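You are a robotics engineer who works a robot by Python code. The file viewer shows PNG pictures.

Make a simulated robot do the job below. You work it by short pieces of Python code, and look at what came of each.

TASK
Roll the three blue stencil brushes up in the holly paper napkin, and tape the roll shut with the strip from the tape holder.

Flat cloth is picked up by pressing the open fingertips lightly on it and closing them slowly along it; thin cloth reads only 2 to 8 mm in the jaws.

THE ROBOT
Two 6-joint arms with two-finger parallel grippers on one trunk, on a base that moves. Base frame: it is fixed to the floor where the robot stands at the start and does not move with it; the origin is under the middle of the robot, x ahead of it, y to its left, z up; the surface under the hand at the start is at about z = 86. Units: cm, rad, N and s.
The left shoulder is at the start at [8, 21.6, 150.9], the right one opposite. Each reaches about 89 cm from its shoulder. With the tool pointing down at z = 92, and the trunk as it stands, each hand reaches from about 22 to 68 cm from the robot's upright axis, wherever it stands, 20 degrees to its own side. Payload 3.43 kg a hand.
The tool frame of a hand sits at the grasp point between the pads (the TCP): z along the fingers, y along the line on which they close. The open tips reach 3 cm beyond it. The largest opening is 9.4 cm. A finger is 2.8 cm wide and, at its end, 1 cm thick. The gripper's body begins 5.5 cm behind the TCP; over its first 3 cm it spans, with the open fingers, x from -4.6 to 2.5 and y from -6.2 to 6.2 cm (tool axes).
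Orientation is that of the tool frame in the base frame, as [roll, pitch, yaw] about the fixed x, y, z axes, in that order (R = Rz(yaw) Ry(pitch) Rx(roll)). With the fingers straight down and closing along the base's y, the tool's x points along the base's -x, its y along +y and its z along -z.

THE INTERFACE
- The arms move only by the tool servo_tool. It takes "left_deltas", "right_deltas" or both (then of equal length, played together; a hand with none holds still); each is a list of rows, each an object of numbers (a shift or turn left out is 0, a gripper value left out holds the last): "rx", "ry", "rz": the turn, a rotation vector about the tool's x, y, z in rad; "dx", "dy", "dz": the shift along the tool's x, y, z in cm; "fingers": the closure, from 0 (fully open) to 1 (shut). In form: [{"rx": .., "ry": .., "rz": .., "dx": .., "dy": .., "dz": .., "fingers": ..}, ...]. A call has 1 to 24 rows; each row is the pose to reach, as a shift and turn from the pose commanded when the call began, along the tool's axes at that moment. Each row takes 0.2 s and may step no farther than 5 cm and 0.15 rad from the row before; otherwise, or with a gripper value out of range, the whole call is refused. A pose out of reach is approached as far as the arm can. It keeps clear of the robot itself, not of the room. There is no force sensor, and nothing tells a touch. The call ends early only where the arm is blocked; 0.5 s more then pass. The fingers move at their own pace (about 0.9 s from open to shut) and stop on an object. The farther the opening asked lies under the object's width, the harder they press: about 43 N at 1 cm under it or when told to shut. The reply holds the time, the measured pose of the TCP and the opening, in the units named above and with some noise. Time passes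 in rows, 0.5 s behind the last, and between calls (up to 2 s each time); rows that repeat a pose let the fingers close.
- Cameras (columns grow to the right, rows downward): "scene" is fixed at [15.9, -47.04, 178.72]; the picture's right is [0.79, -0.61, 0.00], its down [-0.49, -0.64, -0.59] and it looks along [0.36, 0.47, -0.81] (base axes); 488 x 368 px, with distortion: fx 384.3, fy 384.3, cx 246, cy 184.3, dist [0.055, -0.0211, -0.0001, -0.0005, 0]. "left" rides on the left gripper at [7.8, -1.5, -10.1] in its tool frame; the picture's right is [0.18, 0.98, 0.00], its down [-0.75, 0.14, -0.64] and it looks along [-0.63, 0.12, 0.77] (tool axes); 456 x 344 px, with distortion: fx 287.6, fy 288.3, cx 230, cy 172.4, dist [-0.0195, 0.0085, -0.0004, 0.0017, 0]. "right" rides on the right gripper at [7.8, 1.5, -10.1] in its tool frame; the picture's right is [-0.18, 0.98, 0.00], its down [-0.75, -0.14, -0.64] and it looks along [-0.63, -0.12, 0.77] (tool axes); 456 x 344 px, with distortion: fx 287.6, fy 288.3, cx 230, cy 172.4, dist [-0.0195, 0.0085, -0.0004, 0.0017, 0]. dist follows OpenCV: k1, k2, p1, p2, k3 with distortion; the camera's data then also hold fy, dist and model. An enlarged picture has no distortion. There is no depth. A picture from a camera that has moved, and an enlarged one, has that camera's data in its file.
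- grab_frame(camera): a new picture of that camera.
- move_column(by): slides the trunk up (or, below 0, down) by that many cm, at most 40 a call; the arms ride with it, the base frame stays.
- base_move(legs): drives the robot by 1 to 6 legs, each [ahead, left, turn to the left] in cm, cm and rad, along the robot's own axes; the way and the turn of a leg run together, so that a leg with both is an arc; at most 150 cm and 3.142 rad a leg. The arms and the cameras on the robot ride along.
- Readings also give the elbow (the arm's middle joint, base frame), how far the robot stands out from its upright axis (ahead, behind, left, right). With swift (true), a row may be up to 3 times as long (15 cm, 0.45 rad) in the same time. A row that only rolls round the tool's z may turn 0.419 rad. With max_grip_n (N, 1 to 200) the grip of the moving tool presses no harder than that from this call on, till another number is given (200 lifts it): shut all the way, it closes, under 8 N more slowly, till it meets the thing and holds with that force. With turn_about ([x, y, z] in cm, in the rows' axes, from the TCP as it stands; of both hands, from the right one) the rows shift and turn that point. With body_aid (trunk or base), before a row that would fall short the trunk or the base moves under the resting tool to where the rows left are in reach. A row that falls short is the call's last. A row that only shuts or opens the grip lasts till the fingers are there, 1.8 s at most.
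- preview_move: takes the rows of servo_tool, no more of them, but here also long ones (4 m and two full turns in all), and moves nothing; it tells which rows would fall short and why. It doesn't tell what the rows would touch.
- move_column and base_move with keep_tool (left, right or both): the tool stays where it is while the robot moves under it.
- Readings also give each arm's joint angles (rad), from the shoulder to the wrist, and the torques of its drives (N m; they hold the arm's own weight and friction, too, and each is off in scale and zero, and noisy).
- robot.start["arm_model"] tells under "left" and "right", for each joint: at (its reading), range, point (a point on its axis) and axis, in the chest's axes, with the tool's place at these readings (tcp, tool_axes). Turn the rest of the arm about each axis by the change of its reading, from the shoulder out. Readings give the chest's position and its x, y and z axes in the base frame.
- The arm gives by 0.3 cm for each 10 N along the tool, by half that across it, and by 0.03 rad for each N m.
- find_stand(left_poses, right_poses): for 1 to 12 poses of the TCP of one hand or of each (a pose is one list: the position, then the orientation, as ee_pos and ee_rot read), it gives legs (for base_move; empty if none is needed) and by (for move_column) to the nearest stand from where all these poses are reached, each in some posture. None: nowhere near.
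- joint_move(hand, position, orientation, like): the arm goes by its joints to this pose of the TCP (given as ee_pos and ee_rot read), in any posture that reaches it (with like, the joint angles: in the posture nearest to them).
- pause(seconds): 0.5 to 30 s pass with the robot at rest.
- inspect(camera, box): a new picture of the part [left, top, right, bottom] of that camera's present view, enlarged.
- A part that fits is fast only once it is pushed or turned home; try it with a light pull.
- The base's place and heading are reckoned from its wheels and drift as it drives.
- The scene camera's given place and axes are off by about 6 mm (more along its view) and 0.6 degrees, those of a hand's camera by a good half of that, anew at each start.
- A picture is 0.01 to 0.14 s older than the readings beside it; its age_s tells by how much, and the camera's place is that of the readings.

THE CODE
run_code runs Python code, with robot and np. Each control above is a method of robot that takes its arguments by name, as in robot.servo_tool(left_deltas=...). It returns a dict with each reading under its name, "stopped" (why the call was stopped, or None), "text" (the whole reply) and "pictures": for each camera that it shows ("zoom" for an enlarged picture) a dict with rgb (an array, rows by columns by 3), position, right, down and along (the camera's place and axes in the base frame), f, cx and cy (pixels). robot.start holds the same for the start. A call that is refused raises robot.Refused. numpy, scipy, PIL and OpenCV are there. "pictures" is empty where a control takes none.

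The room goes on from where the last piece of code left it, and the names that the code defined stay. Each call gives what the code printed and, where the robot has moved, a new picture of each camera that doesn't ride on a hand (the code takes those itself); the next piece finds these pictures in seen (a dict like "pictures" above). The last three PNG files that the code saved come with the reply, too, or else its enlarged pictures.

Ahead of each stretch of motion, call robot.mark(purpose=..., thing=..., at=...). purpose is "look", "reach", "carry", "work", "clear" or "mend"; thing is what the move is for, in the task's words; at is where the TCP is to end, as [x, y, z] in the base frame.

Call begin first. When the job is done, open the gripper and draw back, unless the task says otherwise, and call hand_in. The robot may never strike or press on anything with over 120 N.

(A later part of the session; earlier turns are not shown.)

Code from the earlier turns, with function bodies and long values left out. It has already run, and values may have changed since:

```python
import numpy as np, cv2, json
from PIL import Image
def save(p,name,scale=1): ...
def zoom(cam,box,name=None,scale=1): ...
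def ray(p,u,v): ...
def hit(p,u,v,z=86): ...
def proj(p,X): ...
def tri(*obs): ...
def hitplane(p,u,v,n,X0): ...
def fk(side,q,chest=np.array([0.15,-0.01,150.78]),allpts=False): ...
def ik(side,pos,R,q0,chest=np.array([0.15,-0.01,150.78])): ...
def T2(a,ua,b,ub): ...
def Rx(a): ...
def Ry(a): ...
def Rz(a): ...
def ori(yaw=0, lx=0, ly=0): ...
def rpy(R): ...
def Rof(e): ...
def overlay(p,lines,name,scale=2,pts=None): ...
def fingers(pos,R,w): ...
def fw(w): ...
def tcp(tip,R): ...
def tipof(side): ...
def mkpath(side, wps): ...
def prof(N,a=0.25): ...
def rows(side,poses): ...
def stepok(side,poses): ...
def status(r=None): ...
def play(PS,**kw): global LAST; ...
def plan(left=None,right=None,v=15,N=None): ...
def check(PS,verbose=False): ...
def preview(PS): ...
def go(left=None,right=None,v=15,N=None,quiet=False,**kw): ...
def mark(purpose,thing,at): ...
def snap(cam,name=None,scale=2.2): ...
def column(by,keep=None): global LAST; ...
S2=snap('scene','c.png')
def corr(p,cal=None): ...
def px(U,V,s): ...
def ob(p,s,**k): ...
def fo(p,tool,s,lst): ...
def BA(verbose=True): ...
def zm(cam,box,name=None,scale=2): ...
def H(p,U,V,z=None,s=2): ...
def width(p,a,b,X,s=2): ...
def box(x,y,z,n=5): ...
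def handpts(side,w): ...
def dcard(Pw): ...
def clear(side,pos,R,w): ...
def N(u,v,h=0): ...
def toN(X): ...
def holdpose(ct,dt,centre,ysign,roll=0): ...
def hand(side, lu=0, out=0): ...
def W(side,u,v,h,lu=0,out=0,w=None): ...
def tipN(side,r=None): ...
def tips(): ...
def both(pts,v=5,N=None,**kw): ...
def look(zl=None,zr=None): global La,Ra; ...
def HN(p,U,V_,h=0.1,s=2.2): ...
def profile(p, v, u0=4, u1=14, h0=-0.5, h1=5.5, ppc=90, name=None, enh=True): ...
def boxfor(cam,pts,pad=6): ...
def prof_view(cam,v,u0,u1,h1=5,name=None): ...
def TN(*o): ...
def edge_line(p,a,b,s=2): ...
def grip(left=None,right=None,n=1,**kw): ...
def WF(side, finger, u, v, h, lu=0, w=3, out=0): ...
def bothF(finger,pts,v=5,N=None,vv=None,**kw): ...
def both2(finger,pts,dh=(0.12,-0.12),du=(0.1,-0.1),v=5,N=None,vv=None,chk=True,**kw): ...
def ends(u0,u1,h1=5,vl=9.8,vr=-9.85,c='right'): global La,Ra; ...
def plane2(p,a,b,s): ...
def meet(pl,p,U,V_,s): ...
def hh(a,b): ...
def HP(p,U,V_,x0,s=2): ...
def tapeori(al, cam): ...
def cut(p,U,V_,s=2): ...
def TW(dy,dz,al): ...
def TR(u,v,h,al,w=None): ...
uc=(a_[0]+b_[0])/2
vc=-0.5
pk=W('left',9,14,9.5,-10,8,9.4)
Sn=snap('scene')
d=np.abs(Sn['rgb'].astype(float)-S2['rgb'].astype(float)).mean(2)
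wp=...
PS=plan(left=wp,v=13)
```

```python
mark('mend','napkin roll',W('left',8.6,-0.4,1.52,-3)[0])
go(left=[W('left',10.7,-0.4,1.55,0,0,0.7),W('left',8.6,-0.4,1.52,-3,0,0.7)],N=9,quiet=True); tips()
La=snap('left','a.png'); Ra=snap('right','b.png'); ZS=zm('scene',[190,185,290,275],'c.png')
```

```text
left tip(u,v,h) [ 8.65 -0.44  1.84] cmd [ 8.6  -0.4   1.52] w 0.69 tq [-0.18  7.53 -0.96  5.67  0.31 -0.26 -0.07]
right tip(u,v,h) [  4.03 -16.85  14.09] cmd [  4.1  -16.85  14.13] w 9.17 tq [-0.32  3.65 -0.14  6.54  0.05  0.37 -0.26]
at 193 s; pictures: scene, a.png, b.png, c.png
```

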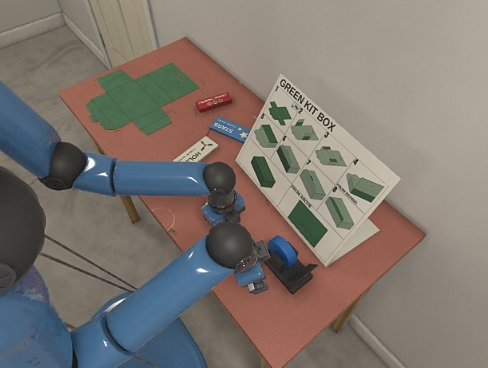

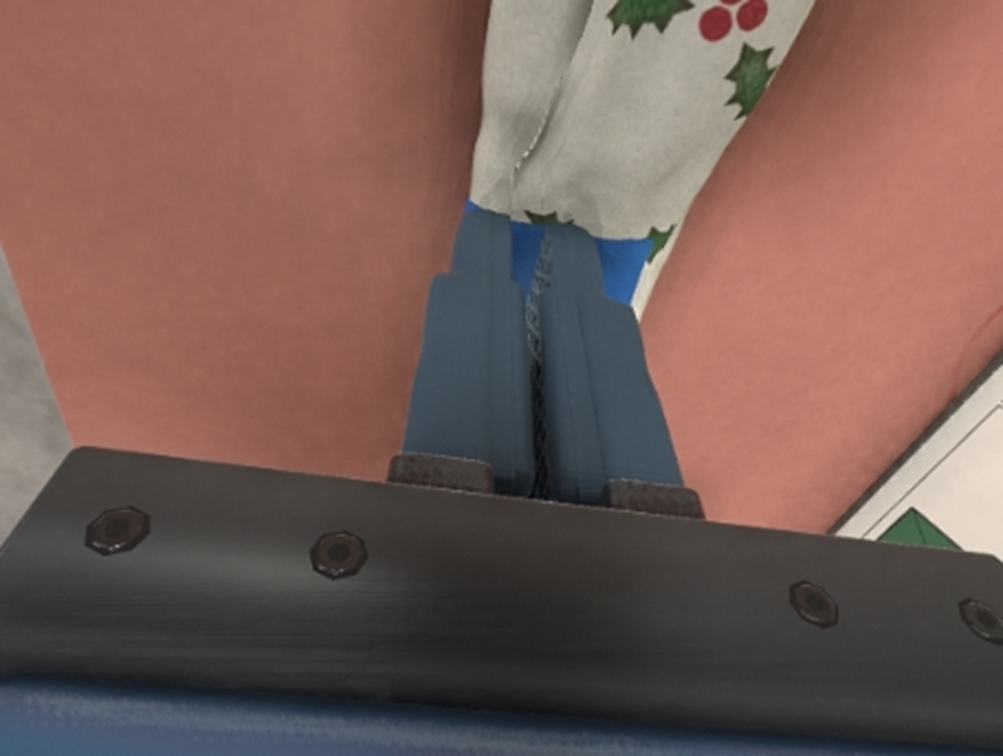

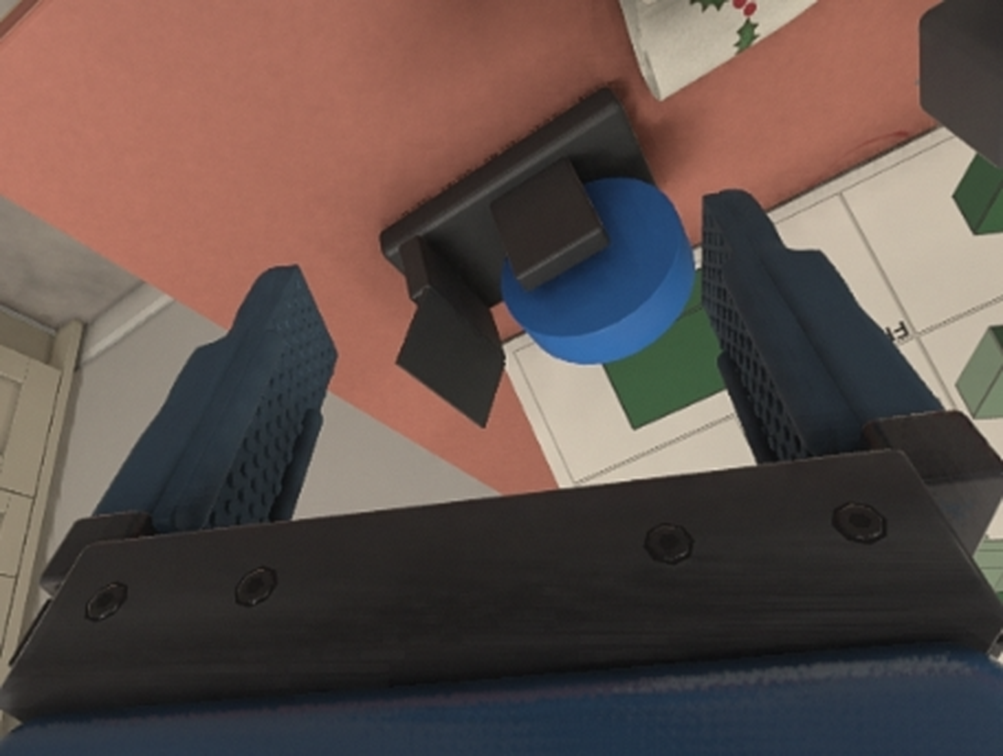

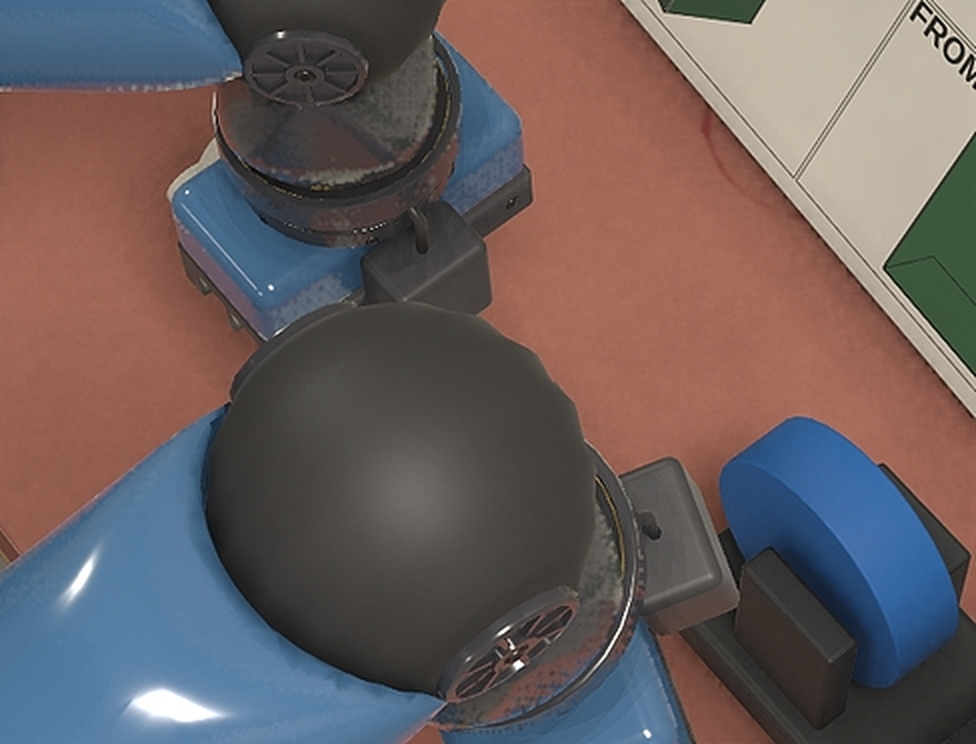

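```python
pk=W('left',8,12.5,11.5,-10,6,9.4)
mark('clear','napkin roll',pk[0])
go(left=[W('left',8.6,-0.4,3.0,-3,0,0.7),W('left',8.5,1.2,6.2,-4,1,4),pk],v=13,quiet=True)
LAST=robot.pause(seconds=3); tips()
La=snap('left'); ZA=zm('left',[180,70,320,230],'a.png'); prof_view('left',9.8,5,15,6,'b.png'); ZS=zm('scene',[195,185,275,255],'c.png')
```

```text
left tip(u,v,h) [ 8.1  12.48 11.49] cmd [ 8.  12.5 11.5] w 9.41 tq [ 0.48  6.16 -0.98  7.45  0.2  -0.01 -0.06]
right tip(u,v,h) [  4.09 -16.93  13.96] cmd [  4.1  -16.85  14.13] w 9.17 tq [-0.35  4.52 -0.63  6.53  0.02  0.28 -0.19]
at 199 s; pictures: scene, a.png, b.png, c.png
```

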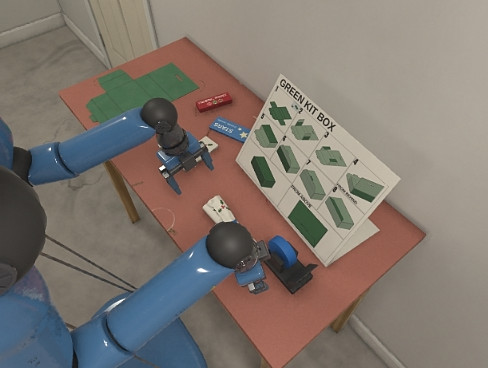

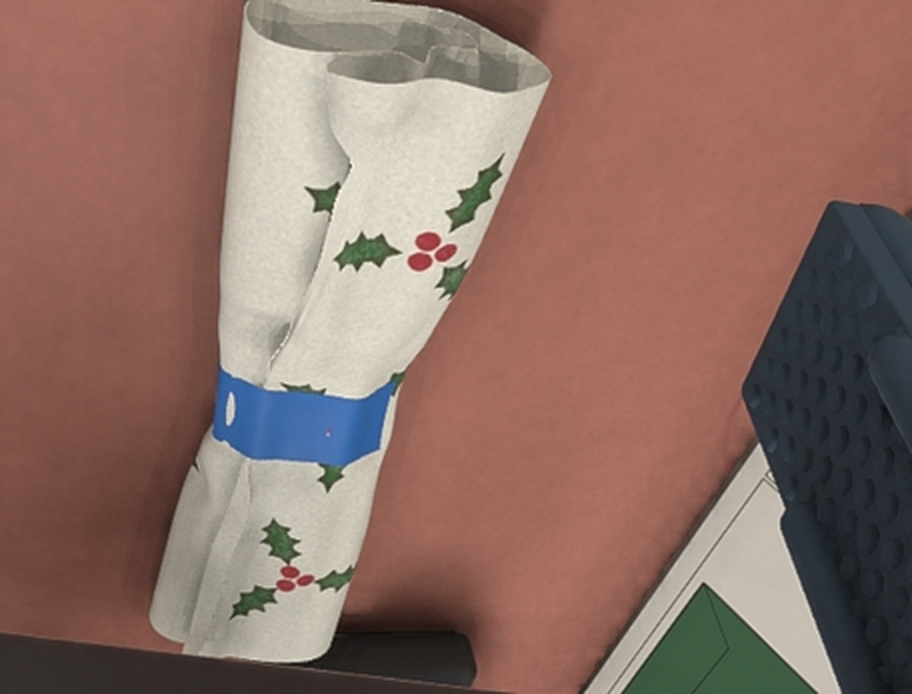

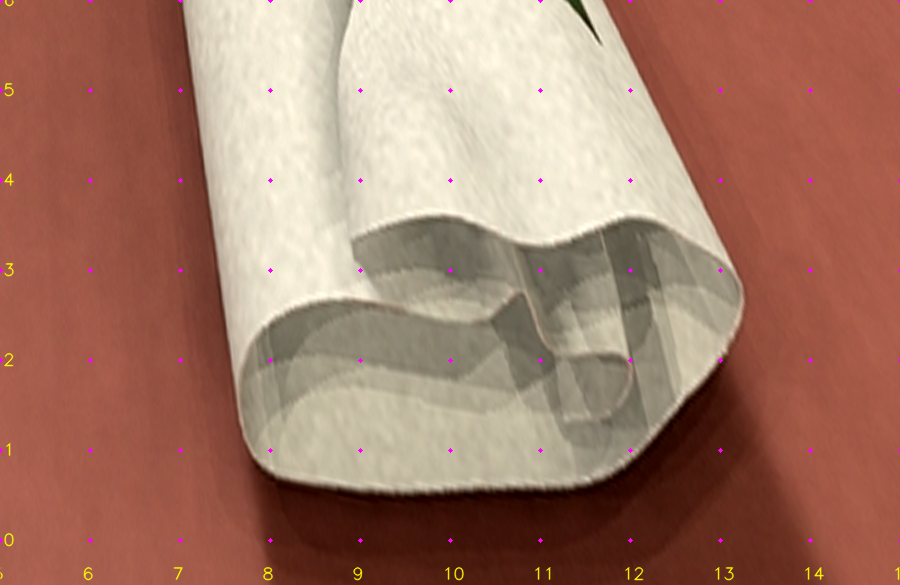

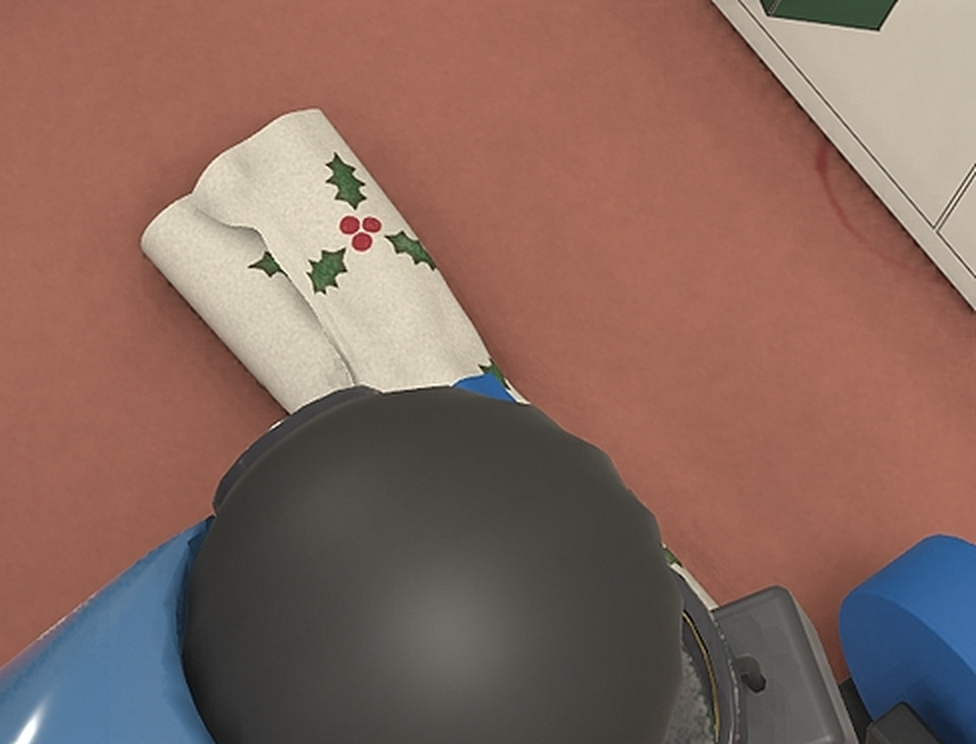

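Request:
hand_in()

```text
Handed in.
```

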